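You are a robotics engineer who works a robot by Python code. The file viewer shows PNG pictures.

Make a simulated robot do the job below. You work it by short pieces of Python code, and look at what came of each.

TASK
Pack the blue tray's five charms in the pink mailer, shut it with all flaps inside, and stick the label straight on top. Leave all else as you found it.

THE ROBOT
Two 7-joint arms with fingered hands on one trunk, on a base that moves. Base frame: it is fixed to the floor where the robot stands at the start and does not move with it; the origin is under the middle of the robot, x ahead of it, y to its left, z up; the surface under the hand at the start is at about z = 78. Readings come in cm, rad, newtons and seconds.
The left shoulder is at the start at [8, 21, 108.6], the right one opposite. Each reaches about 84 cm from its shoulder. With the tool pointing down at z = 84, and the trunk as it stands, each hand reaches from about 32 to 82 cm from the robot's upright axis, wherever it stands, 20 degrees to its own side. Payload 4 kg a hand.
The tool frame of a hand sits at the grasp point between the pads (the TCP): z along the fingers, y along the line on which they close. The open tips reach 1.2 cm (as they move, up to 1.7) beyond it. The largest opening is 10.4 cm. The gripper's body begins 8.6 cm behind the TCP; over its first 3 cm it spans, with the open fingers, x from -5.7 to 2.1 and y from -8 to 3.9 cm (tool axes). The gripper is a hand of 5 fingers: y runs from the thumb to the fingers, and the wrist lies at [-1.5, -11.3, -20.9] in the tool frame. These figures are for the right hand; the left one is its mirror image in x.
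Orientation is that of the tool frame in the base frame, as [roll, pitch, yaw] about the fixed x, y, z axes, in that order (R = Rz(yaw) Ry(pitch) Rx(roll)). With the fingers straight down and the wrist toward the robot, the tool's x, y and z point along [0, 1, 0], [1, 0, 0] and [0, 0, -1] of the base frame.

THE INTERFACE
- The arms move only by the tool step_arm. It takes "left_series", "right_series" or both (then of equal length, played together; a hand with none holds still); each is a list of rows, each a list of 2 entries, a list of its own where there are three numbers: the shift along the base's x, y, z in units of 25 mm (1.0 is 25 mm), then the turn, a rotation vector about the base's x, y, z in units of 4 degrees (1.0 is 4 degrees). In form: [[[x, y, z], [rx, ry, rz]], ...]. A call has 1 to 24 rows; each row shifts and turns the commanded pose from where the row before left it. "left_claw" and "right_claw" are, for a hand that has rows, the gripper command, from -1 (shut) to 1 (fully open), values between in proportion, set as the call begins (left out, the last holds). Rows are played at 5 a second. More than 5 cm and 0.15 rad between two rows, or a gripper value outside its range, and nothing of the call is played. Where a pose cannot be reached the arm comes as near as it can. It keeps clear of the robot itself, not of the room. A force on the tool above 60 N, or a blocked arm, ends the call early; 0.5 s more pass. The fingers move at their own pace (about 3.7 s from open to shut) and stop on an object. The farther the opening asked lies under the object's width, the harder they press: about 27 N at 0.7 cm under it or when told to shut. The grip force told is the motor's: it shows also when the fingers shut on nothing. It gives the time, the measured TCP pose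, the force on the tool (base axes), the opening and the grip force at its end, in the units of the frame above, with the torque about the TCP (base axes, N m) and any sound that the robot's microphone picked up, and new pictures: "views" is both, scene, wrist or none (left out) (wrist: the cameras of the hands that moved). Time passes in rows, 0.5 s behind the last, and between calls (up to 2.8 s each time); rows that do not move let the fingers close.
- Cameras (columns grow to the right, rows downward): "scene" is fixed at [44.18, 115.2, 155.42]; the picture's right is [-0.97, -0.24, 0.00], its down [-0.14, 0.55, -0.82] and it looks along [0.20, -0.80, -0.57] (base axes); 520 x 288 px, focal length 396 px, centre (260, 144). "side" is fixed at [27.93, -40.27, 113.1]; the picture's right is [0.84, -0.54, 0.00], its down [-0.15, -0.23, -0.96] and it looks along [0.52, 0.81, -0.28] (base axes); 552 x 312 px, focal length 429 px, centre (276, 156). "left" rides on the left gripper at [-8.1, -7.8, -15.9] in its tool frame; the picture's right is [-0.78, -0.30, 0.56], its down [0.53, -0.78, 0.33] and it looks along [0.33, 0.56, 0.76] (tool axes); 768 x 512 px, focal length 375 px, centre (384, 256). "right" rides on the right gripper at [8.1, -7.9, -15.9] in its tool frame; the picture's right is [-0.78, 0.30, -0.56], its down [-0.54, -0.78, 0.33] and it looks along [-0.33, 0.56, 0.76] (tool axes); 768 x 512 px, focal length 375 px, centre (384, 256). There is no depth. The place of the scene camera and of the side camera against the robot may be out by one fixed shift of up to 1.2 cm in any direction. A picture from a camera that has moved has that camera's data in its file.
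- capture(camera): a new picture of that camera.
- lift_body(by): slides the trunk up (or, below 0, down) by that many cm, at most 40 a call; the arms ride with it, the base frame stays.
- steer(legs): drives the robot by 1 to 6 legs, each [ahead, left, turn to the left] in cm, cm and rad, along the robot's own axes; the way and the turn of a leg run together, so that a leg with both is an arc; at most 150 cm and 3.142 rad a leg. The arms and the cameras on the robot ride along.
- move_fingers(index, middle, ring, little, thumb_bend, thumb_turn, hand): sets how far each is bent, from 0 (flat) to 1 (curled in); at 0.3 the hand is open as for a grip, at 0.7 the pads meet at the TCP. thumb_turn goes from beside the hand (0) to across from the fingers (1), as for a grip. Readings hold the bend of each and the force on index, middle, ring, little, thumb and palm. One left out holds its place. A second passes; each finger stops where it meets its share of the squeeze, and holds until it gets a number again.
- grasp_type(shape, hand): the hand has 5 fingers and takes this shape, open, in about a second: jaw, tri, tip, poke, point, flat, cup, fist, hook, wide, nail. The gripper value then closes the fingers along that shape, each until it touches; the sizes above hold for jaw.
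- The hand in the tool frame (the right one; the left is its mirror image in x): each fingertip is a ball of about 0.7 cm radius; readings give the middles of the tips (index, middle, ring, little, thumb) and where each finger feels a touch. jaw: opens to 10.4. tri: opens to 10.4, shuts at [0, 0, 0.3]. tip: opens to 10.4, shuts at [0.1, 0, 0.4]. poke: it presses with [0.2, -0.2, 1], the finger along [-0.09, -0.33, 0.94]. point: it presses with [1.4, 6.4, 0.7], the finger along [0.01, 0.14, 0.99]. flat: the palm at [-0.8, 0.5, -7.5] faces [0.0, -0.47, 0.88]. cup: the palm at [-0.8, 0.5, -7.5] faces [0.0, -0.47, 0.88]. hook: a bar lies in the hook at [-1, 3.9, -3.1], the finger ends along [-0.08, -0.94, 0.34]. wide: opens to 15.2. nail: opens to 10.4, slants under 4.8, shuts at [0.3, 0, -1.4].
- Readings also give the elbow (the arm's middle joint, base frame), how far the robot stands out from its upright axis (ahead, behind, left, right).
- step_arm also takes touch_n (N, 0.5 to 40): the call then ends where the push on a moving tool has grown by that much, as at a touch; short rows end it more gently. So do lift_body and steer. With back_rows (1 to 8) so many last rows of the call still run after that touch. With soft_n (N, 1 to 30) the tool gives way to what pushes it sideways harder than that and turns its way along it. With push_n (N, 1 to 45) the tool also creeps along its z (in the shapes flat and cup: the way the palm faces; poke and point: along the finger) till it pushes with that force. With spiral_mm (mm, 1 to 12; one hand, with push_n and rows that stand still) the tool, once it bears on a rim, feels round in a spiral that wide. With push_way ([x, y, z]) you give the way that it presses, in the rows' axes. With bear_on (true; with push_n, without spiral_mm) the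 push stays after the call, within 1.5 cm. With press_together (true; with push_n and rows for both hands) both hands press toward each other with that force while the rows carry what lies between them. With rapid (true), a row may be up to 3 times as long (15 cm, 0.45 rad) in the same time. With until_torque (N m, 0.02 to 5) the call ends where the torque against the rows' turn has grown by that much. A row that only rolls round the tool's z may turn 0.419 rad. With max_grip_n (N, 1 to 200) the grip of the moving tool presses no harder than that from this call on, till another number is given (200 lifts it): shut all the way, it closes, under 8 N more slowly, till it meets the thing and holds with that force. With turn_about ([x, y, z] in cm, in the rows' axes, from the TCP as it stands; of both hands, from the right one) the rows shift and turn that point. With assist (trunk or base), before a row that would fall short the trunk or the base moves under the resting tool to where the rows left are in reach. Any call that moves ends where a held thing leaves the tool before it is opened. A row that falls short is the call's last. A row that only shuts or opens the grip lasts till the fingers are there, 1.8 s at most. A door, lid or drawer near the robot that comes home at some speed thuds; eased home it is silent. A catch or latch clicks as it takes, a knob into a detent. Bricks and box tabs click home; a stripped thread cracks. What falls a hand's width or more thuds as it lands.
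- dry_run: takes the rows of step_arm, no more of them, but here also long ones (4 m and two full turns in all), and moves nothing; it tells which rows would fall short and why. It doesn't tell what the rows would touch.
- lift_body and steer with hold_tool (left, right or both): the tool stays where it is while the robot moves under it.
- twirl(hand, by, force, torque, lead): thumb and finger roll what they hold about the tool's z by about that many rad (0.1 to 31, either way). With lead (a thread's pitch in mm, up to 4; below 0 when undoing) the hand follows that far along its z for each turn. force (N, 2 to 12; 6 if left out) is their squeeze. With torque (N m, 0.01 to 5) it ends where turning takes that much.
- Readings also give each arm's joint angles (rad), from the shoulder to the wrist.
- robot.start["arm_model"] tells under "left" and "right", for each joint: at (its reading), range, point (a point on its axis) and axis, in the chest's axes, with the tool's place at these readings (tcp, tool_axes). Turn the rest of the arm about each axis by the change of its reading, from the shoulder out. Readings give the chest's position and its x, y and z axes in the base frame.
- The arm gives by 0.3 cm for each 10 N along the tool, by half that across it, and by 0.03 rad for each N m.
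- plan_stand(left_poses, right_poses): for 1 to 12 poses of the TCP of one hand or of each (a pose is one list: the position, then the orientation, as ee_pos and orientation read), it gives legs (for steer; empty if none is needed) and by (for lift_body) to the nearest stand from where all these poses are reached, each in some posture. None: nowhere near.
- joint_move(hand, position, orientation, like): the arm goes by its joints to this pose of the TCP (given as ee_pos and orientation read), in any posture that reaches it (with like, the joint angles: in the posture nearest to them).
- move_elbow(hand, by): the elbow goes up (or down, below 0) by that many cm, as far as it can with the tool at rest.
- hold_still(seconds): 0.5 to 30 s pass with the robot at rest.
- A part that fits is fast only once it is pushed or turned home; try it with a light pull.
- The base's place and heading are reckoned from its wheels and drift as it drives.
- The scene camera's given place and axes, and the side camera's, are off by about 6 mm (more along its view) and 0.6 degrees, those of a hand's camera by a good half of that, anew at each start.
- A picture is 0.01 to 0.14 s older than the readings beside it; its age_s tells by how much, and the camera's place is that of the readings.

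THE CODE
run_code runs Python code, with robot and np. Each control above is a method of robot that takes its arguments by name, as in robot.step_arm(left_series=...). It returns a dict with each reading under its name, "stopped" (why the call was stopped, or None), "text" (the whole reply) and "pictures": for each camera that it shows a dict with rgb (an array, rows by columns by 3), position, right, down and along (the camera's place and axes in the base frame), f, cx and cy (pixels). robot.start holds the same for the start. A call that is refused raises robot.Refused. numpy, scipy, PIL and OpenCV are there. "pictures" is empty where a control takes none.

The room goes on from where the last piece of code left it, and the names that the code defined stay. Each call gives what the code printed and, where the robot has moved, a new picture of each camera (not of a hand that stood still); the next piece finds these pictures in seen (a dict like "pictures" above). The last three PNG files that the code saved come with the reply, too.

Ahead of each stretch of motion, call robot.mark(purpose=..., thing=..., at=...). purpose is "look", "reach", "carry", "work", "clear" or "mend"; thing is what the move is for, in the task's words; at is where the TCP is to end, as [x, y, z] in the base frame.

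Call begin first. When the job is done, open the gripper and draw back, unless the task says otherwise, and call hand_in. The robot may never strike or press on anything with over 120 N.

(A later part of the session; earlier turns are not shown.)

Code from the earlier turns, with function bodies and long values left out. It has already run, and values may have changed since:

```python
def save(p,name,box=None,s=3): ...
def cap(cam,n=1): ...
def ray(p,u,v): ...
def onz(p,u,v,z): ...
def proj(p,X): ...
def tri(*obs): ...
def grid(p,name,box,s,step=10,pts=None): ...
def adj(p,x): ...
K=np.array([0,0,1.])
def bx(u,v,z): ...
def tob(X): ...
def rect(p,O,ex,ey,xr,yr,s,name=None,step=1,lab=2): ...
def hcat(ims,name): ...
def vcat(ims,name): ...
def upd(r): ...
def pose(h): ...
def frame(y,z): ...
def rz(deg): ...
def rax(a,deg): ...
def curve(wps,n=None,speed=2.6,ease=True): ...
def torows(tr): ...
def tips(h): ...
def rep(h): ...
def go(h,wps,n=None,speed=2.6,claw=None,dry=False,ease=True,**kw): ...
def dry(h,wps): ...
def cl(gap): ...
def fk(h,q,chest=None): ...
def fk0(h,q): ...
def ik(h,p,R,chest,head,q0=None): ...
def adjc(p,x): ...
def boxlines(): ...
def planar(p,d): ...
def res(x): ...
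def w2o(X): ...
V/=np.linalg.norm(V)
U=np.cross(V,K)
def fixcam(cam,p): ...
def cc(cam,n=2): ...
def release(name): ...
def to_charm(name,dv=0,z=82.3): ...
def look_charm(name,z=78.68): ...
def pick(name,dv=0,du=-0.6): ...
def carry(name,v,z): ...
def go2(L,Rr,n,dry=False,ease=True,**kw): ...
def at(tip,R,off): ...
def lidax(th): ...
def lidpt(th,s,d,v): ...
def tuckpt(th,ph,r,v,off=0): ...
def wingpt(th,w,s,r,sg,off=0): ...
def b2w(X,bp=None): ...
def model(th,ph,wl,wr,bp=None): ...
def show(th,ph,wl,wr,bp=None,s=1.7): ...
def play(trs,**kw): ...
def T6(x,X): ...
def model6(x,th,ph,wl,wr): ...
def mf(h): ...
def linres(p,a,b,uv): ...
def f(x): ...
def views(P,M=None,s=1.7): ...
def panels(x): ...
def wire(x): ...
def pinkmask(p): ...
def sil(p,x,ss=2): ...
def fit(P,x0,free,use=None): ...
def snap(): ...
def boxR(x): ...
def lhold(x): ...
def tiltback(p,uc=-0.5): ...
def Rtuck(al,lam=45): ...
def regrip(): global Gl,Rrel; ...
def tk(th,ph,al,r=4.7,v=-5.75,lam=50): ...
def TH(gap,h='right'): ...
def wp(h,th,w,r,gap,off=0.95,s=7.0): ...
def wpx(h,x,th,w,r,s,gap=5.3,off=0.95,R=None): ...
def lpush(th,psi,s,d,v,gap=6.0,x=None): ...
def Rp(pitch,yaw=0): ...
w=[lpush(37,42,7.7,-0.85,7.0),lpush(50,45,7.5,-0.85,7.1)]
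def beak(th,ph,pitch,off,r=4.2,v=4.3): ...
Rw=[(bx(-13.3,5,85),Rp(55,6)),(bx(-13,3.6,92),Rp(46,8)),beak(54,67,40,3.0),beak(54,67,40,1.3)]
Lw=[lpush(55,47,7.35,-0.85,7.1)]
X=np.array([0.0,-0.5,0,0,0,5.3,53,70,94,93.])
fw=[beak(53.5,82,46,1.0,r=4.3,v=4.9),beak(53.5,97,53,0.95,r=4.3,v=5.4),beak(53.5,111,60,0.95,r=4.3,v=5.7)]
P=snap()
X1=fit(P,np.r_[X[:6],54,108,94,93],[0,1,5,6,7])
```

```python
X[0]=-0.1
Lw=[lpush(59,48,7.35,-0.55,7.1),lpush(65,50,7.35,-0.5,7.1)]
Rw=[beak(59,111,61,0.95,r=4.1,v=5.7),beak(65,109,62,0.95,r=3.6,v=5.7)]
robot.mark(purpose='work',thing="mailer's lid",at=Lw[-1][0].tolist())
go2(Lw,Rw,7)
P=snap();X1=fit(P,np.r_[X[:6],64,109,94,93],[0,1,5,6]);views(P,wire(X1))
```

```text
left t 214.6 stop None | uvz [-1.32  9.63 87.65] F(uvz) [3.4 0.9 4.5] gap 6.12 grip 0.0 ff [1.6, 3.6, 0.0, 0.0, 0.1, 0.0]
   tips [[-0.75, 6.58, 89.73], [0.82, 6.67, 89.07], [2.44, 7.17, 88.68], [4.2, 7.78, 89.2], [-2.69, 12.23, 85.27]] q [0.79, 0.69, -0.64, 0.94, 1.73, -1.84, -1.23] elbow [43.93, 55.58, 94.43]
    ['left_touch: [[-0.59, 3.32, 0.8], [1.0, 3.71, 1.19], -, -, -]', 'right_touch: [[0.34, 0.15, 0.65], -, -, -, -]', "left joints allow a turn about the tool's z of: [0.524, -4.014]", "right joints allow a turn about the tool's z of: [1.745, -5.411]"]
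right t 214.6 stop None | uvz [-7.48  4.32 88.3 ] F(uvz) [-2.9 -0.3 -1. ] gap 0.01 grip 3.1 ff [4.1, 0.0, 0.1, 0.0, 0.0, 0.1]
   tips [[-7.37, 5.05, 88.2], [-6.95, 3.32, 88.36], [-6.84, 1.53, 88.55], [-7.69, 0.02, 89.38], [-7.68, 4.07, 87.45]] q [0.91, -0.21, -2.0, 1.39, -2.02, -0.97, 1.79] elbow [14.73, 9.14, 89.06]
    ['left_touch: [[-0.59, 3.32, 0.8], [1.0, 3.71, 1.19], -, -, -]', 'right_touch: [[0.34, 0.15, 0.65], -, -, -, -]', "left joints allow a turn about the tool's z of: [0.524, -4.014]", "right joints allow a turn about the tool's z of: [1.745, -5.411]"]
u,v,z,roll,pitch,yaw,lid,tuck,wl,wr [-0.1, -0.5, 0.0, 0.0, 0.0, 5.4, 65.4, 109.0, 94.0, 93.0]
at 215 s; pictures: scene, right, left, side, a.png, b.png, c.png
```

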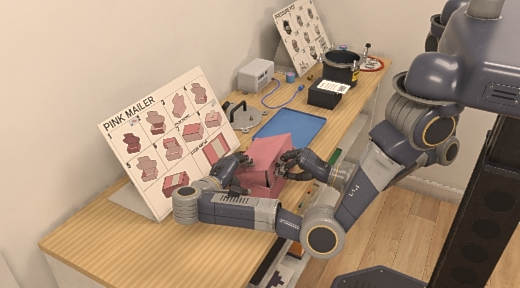

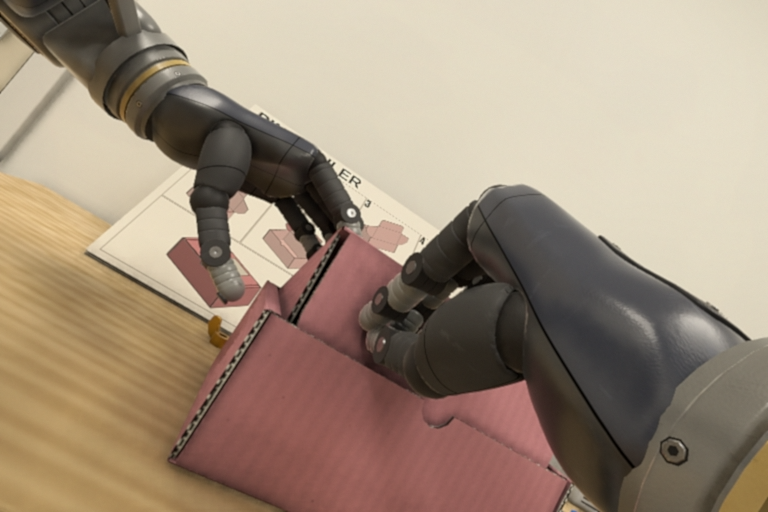

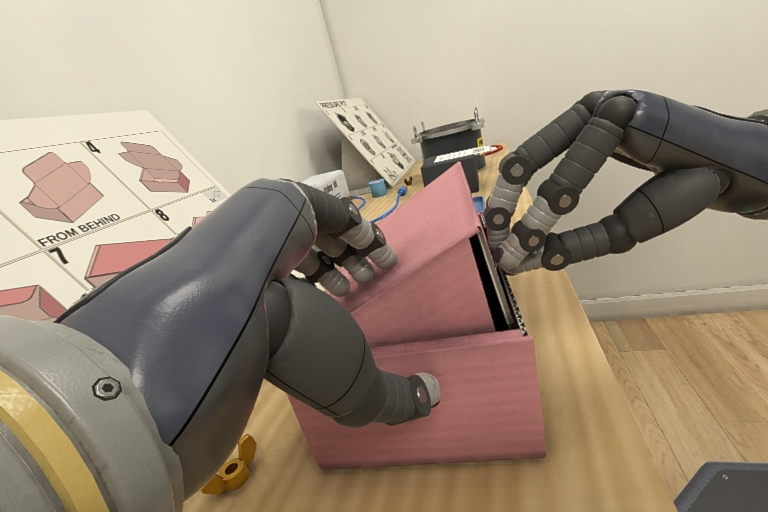

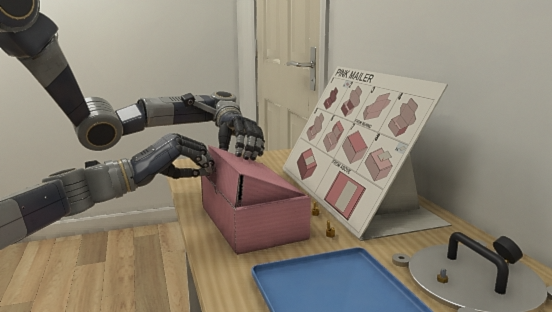

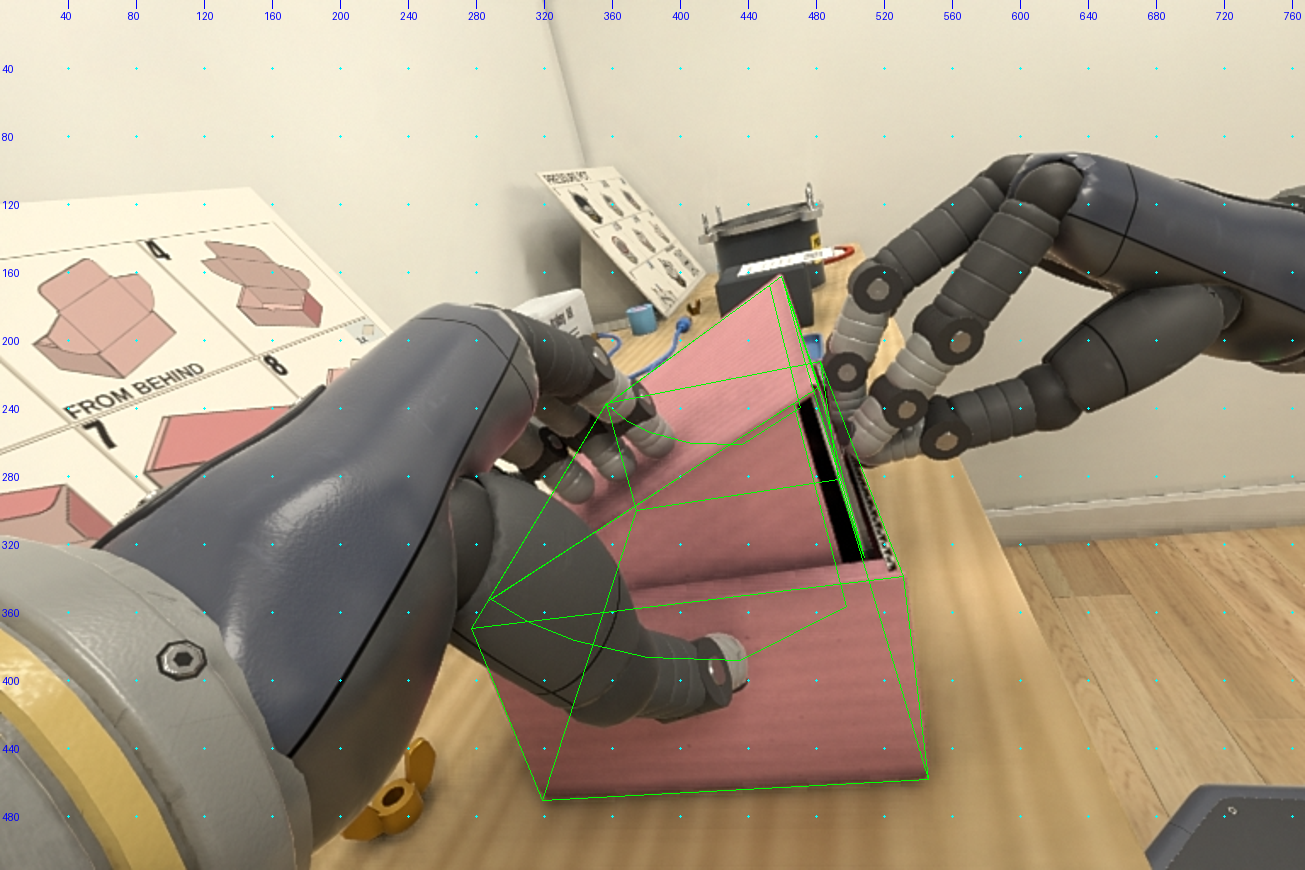

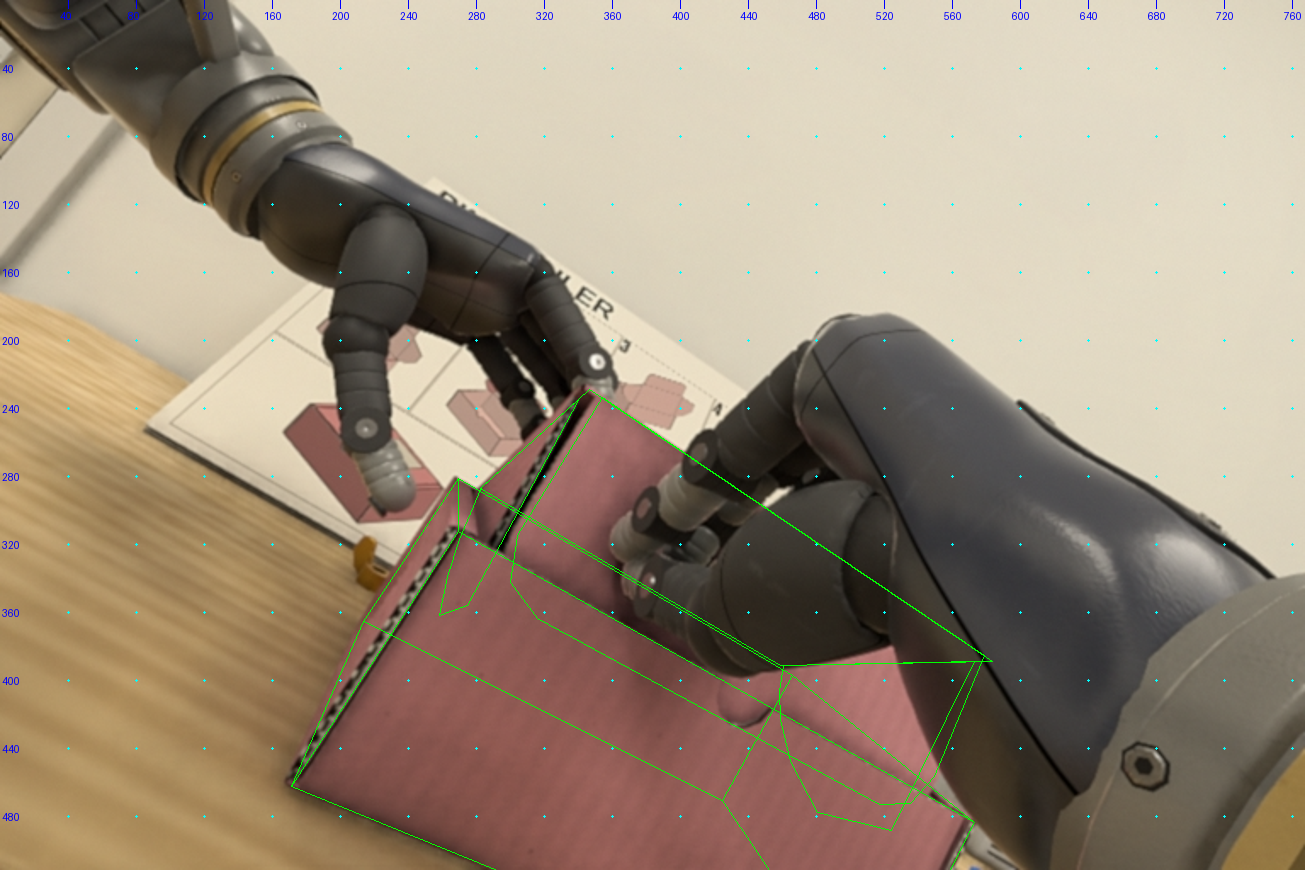

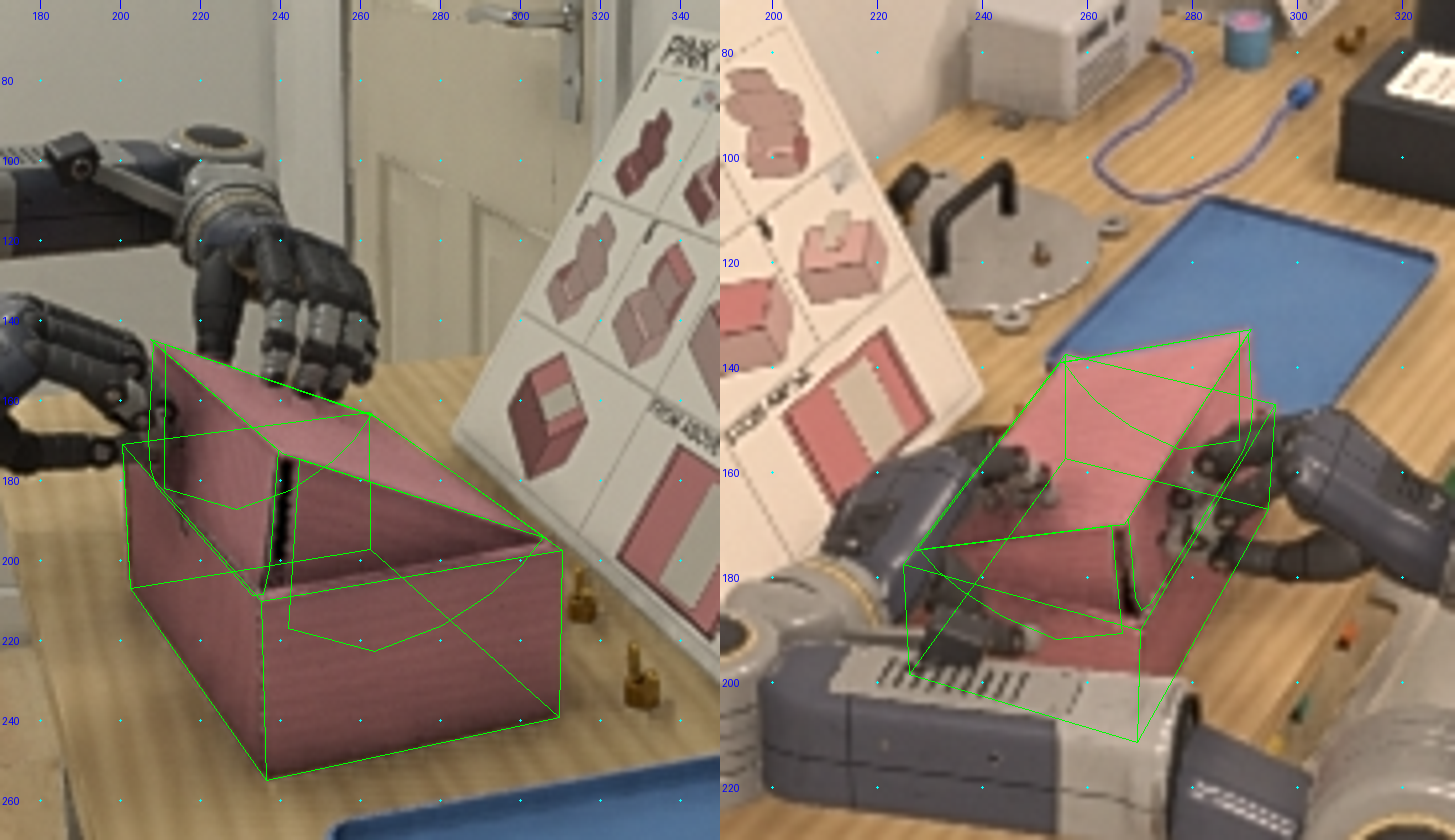

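```python
print(X)
rep('left');rep('right')
```

```text
[-0.1 -0.5  0.   0.   0.   5.3 53.  70.  94.  93. ]
left t 214.6 stop None | uvz [-1.32  9.63 87.65] F(uvz) [3.4 0.9 4.5] gap 6.12 grip 0.0 ff [1.6, 3.6, 0.0, 0.0, 0.1, 0.0]
   tips [[-0.75, 6.58, 89.73], [0.82, 6.67, 89.07], [2.44, 7.17, 88.68], [4.2, 7.78, 89.2], [-2.69, 12.23, 85.27]] q [0.79, 0.69, -0.64, 0.94, 1.73, -1.84, -1.23] elbow [43.93, 55.58, 94.43]
    ['left_touch: [[-0.59, 3.32, 0.8], [1.0, 3.71, 1.19], -, -, -]', 'right_touch: [[0.34, 0.15, 0.65], -, -, -, -]', "left joints allow a turn about the tool's z of: [0.524, -4.014]", "right joints allow a turn about the tool's z of: [1.745, -5.411]"]
right t 214.6 stop None | uvz [-7.48  4.32 88.3 ] F(uvz) [-2.9 -0.3 -1. ] gap 0.01 grip 3.1 ff [4.1, 0.0, 0.1, 0.0, 0.0, 0.1]
   tips [[-7.37, 5.05, 88.2], [-6.95, 3.32, 88.36], [-6.84, 1.53, 88.55], [-7.69, 0.02, 89.38], [-7.68, 4.07, 87.45]] q [0.91, -0.21, -2.0, 1.39, -2.02, -0.97, 1.79] elbow [14.73, 9.14, 89.06]
    ['left_touch: [[-0.59, 3.32, 0.8], [1.0, 3.71, 1.19], -, -, -]', 'right_touch: [[0.34, 0.15, 0.65], -, -, -, -]', "left joints allow a turn about the tool's z of: [0.524, -4.014]", "right joints allow a turn about the tool's z of: [1.745, -5.411]"]
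at 215 s; pictures: none, as the robot has not moved
```

```python
P=snap();views(P)
```

```text
at 215 s; pictures: a.png, b.png, c.png
```

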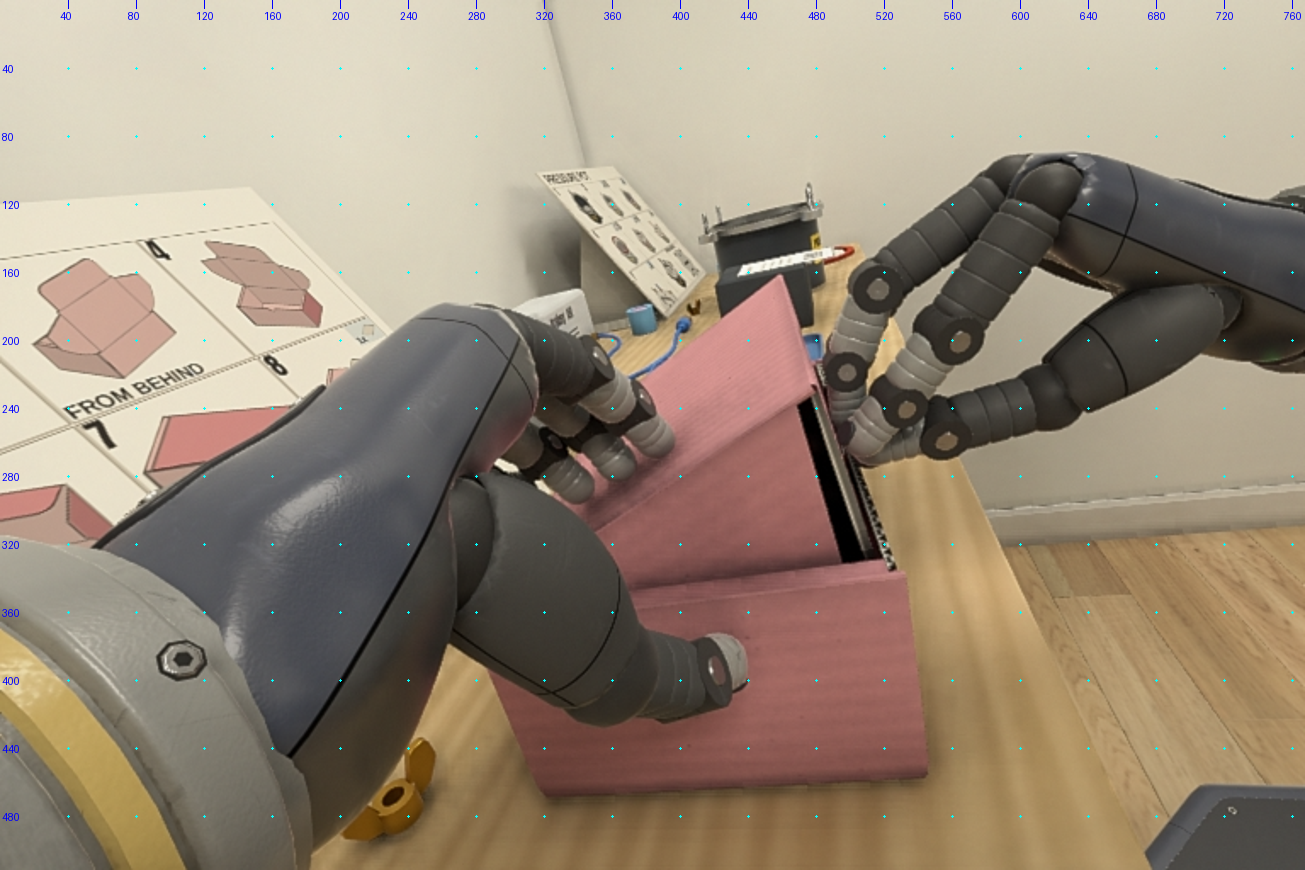

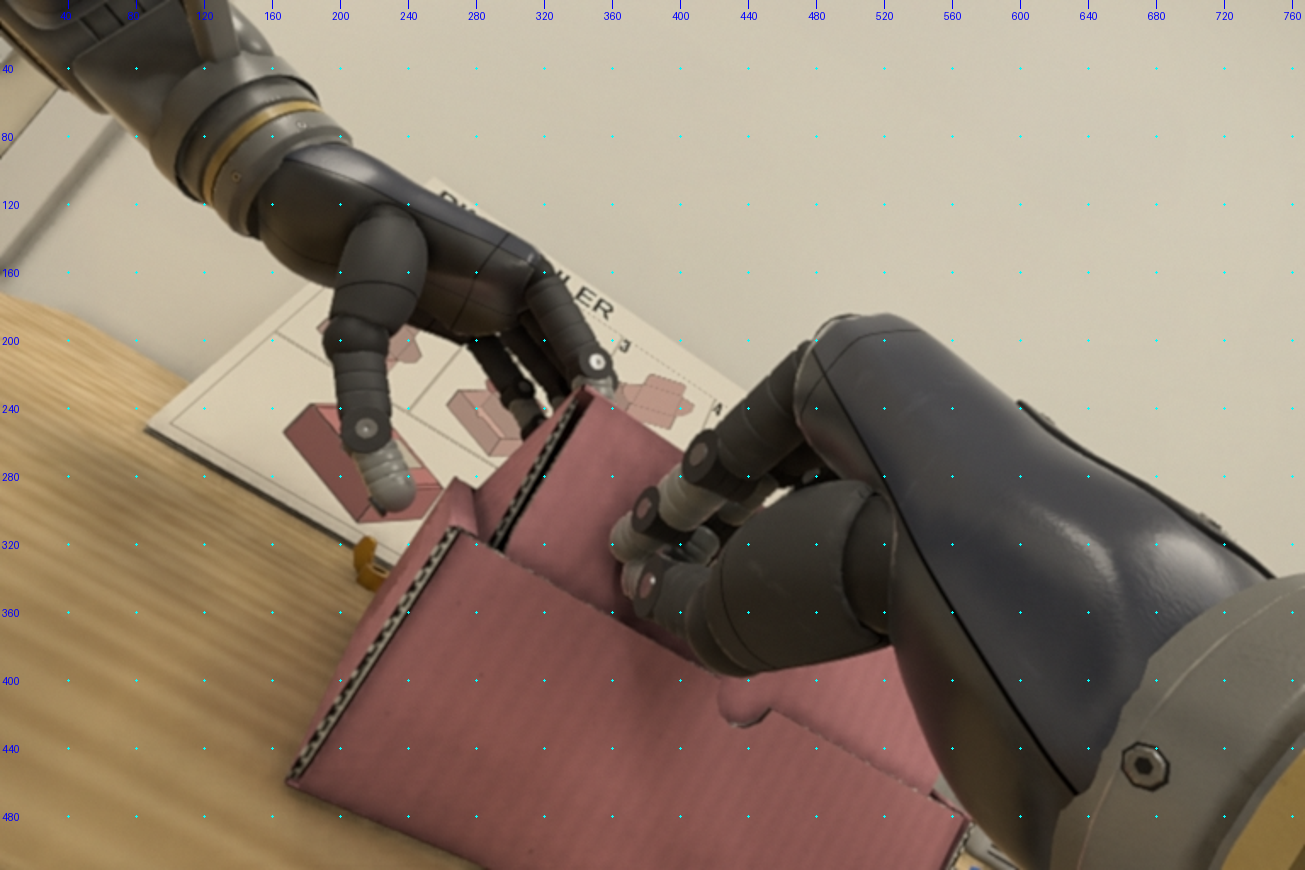

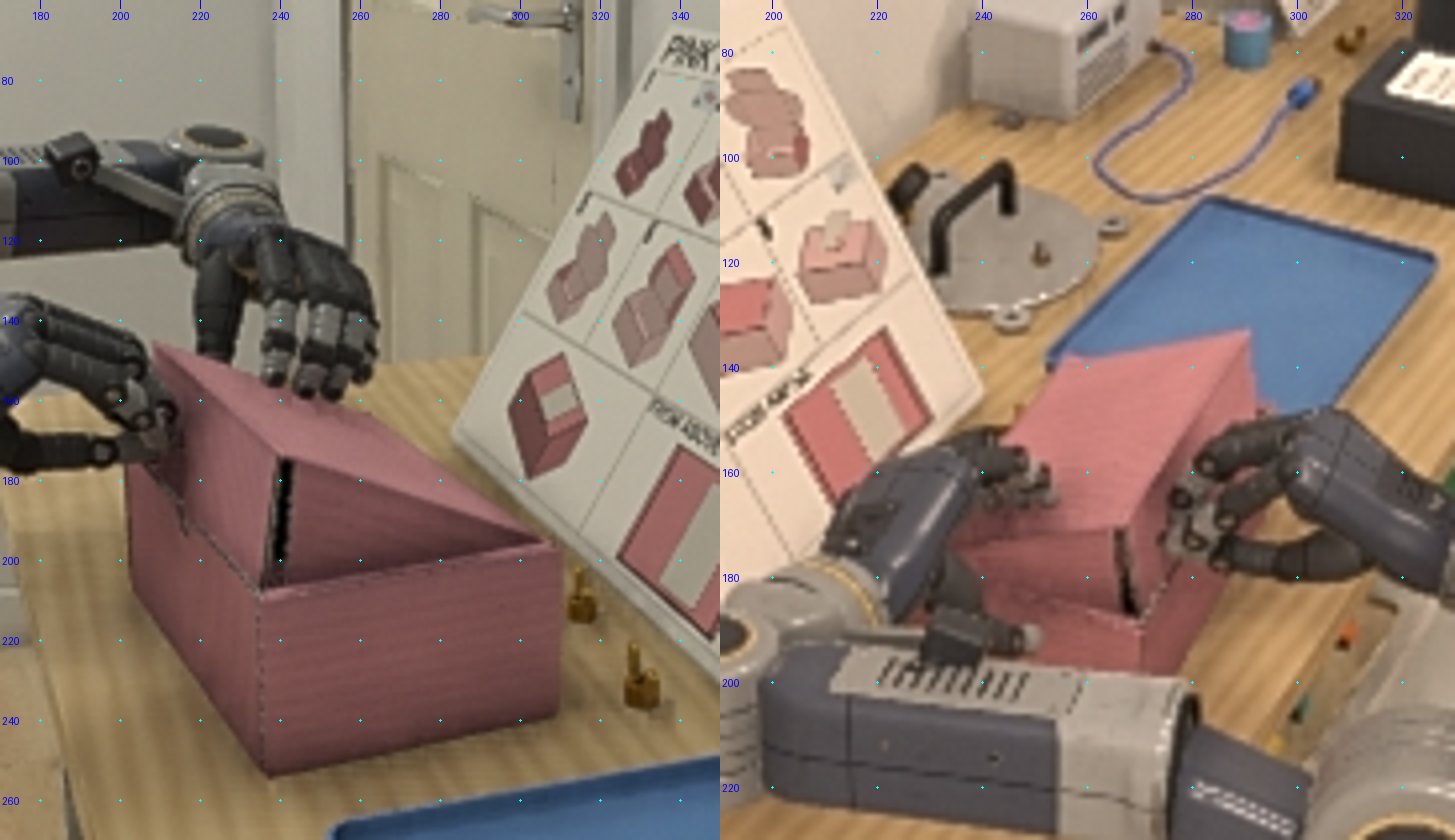

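```python
Lw=[lpush(t,50+(t-65)/5,7.35,-0.5-(t-65)/25*0.3,7.1) for t in (70,75,80,85,88)]
p,R=pose('right')
Rw=[(p-1.0*U+0.0*K,R),(p-2.6*U+1.0*K-1*V,Rp(58,8)),(p-3.2*U+3.5*K-4*V,Rp(52,6))]
go2(Lw,Rw,14,dry=True)
robot.mark(purpose='work',thing='pink mailer lid',at=list(Lw[-1][0]))
r=go2(Lw,Rw,14)
P=snap();views(P)
```

```text
left_series max step 0.2096269880637942 0.03808668457921955
right_series max step 0.6807272898750023 0.021223796390692818
every row is in reach
left fingertips at the last pose, as now bent (base frame): [[64.8, 31.5, 86.9], [66.4, 31.2, 86.9], [68.2, 31.2, 87.1], [69.7, 31.4, 88.2], [66.2, 37.6, 82.6]]
right fingertips at the last pose, as now bent (base frame): [[54.9, 28.8, 91.7], [54.7, 27.0, 91.8], [54.3, 25.3, 92.1], [53.2, 24.1, 93.0], [54.2, 27.9, 91.1]]
left t 218.6 stop None | uvz [-1.34  9.67 85.14] F(uvz) [ 0.8 -0.1  3.3] gap 6.05 grip 0.2 ff [0.2, 3.6, 0.0, 0.0, 0.0, 0.1]
   tips [[-1.59, 6.38, 86.9], [0.13, 6.55, 86.88], [1.76, 6.94, 87.2], [3.19, 7.41, 88.4], [-1.72, 12.58, 82.76]] q [0.89, 0.59, -0.68, 1.13, 1.62, -1.77, -1.56] elbow [41.03, 55.11, 92.58]
    ['left_touch: [-, [0.92, 3.76, 1.2], -, -, -]', "left joints allow a turn about the tool's z of: [1.571, -4.189]", "right joints allow a turn about the tool's z of: [0.524, -5.585]"]
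right t 218.6 stop None | uvz [-10.64   0.4   91.86] F(uvz) [ 0.5 -0.5  0.9] gap 0.01 grip 2.9 ff [0.0, 0.1, 0.1, 0.0, 0.0, 0.0]
   tips [[-10.26, 1.17, 91.66], [-10.08, -0.64, 91.93], [-10.14, -2.43, 92.08], [-10.94, -3.86, 93.08], [-10.86, 0.16, 91.19]] q [0.6, -0.09, -1.9, 1.71, -1.58, -1.18, 1.38] elbow [15.48, 5.15, 88.66]
    ['left_touch: [-, [0.92, 3.76, 1.2], -, -, -]', "left joints allow a turn about the tool's z of: [1.571, -4.189]", "right joints allow a turn about the tool's z of: [0.524, -5.585]"]
at 219 s; pictures: scene, right, left, side, a.png, b.png, c.png
```

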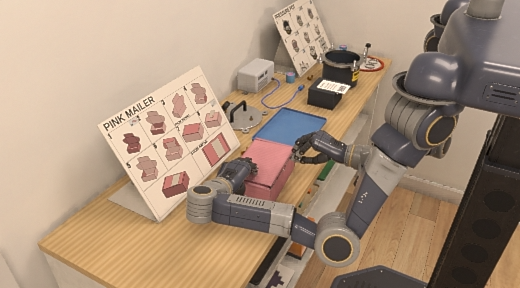

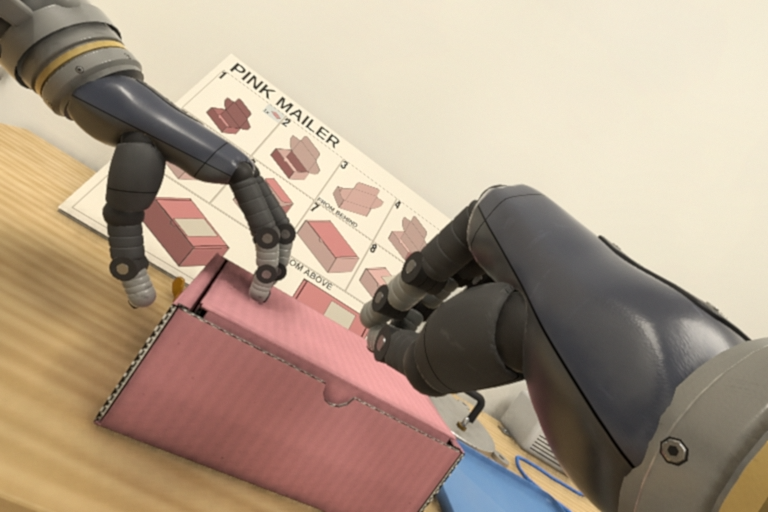

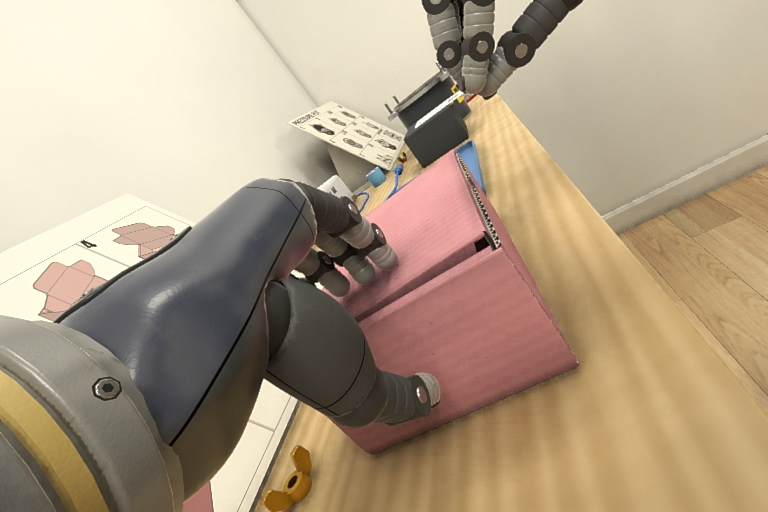

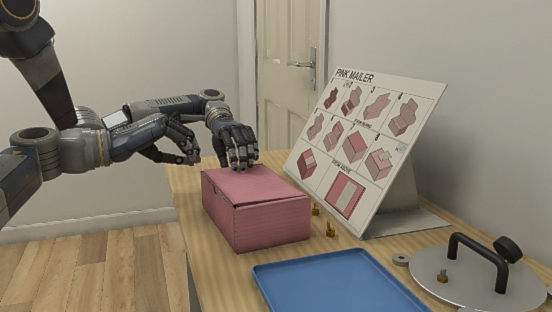

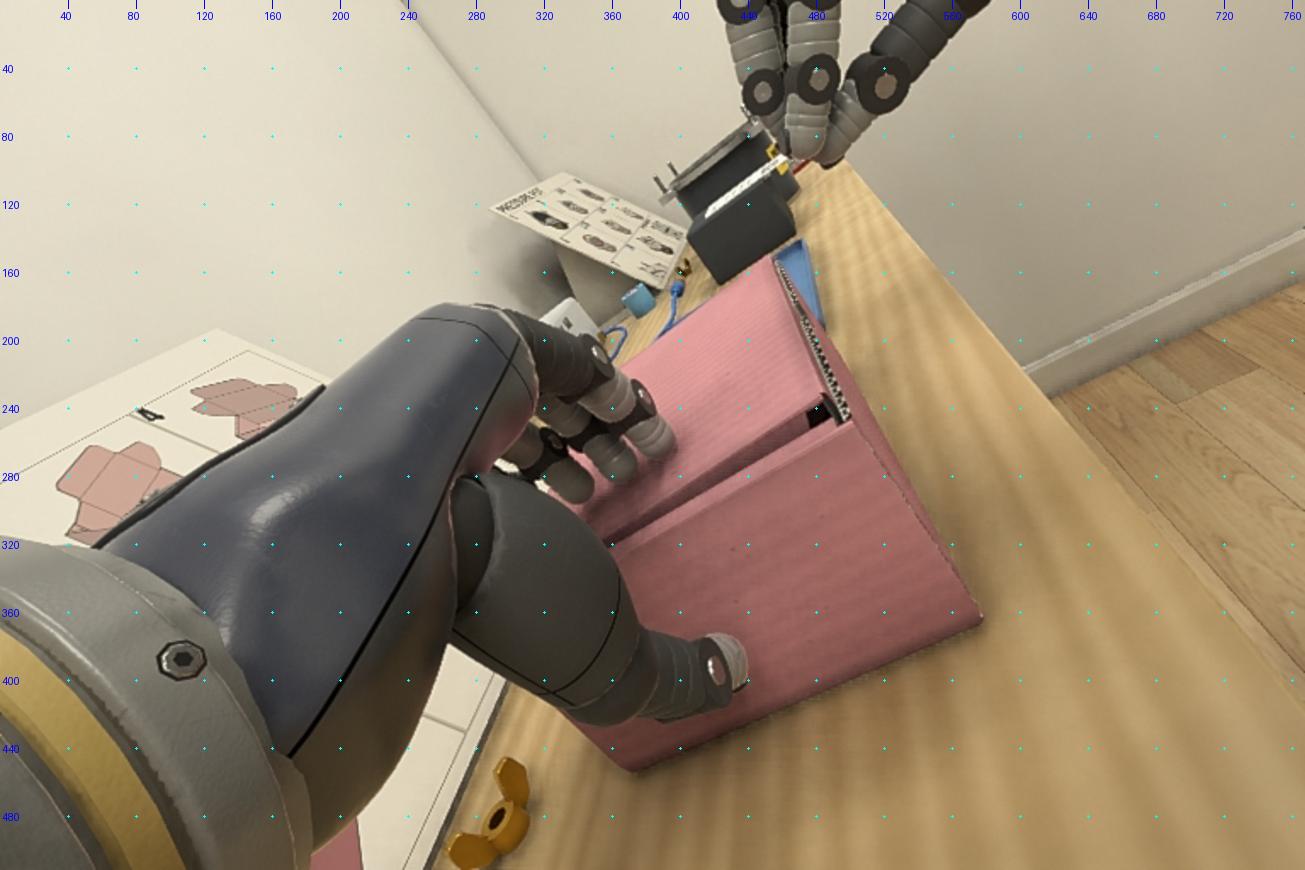

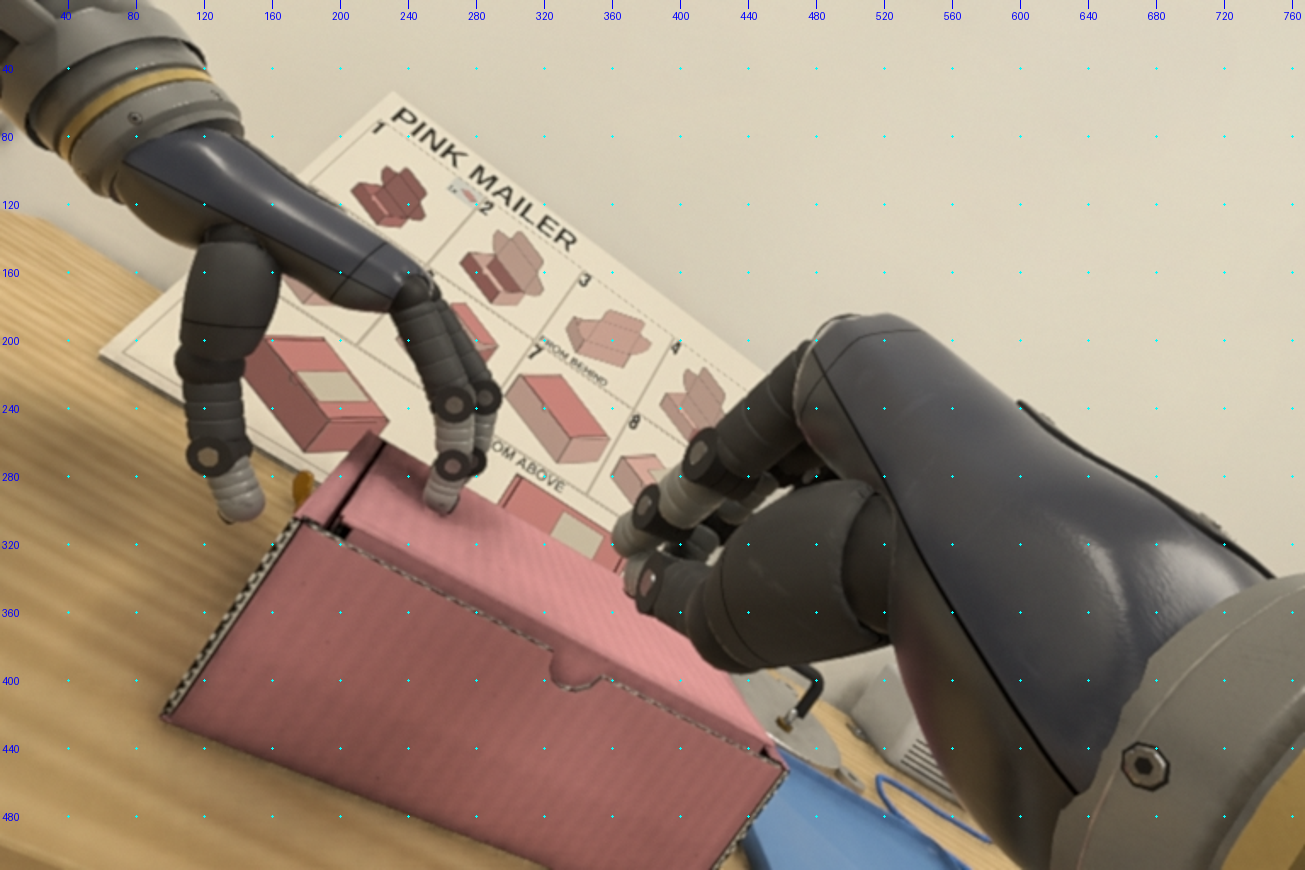

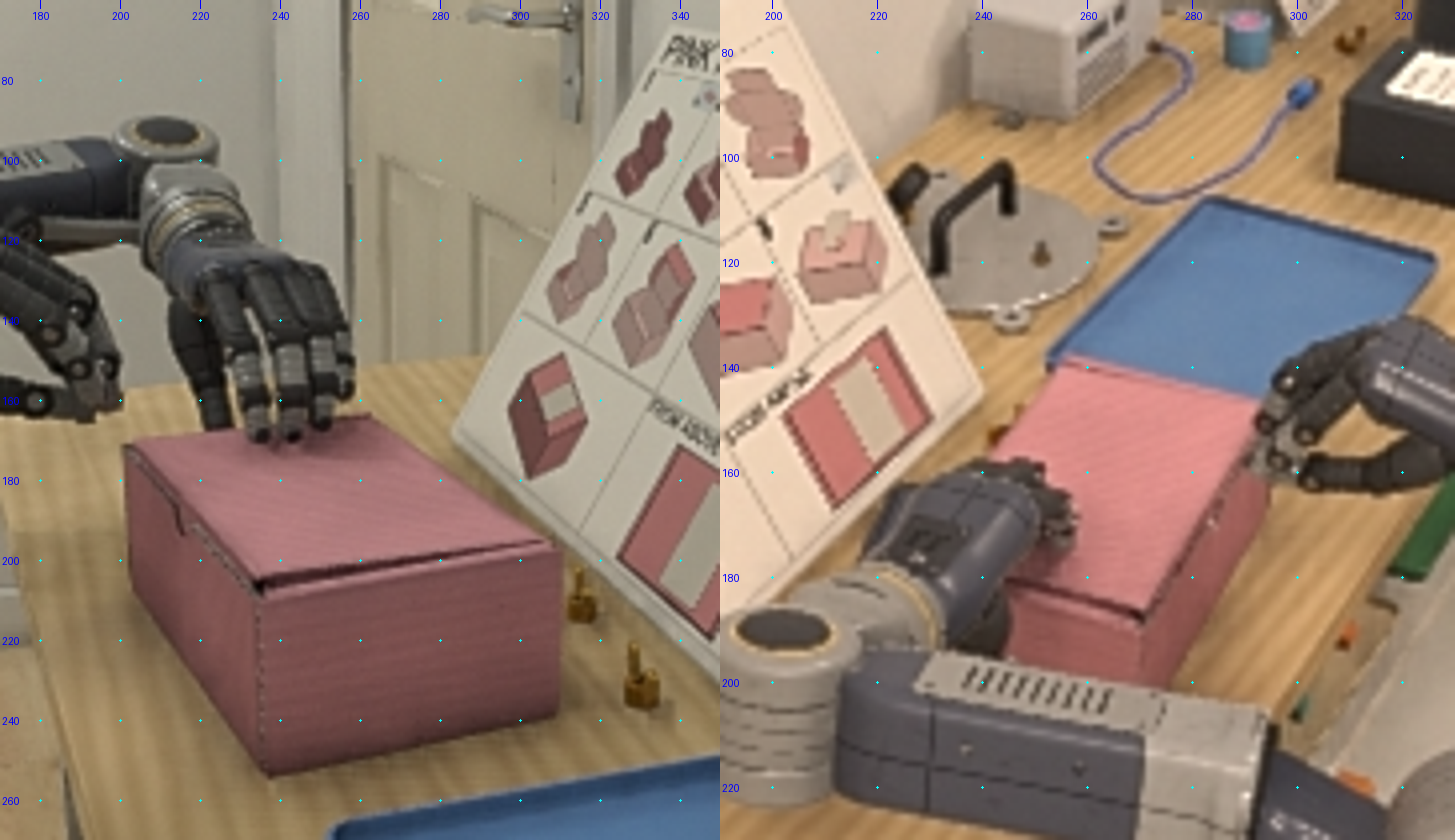

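```python
w=lpush(92,55,7.35,-0.75,7.1)
p,R=pose('left');print(tob(w[0]),tob(p))
w=(w[0]-0.45*K,w[1])
robot.mark(purpose='work',thing='pink mailer lid',at=list(w[0]))
r=go('left',[w],n=8,touch_n=10,ease=False)
P=snap();views(P)
```

```text
[-1.21003647  9.76147899 84.81318701] [-1.34289909  9.66553145 85.14      ]
left t 220.7 stop None | uvz [-1.33  9.72 84.56] F(uvz) [-1.7  0.5  8.7] gap 6.15 grip 0.1 ff [1.0, 7.4, 0.0, 0.0, 0.0, 0.0]
   tips [[-1.7, 6.43, 86.29], [-0.03, 6.6, 86.62], [1.61, 6.99, 86.84], [2.95, 7.46, 88.15], [-1.52, 12.64, 82.17]] q [0.9, 0.57, -0.67, 1.14, 1.6, -1.76, -1.64] elbow [40.37, 54.96, 92.23]
    ['left_touch: [[-0.57, 3.42, 0.91], [0.97, 3.86, 1.1], -, -, -]', "left joints allow a turn about the tool's z of: [1.571, -4.189]"]
at 221 s; pictures: scene, left, side, a.png, b.png, c.png
```

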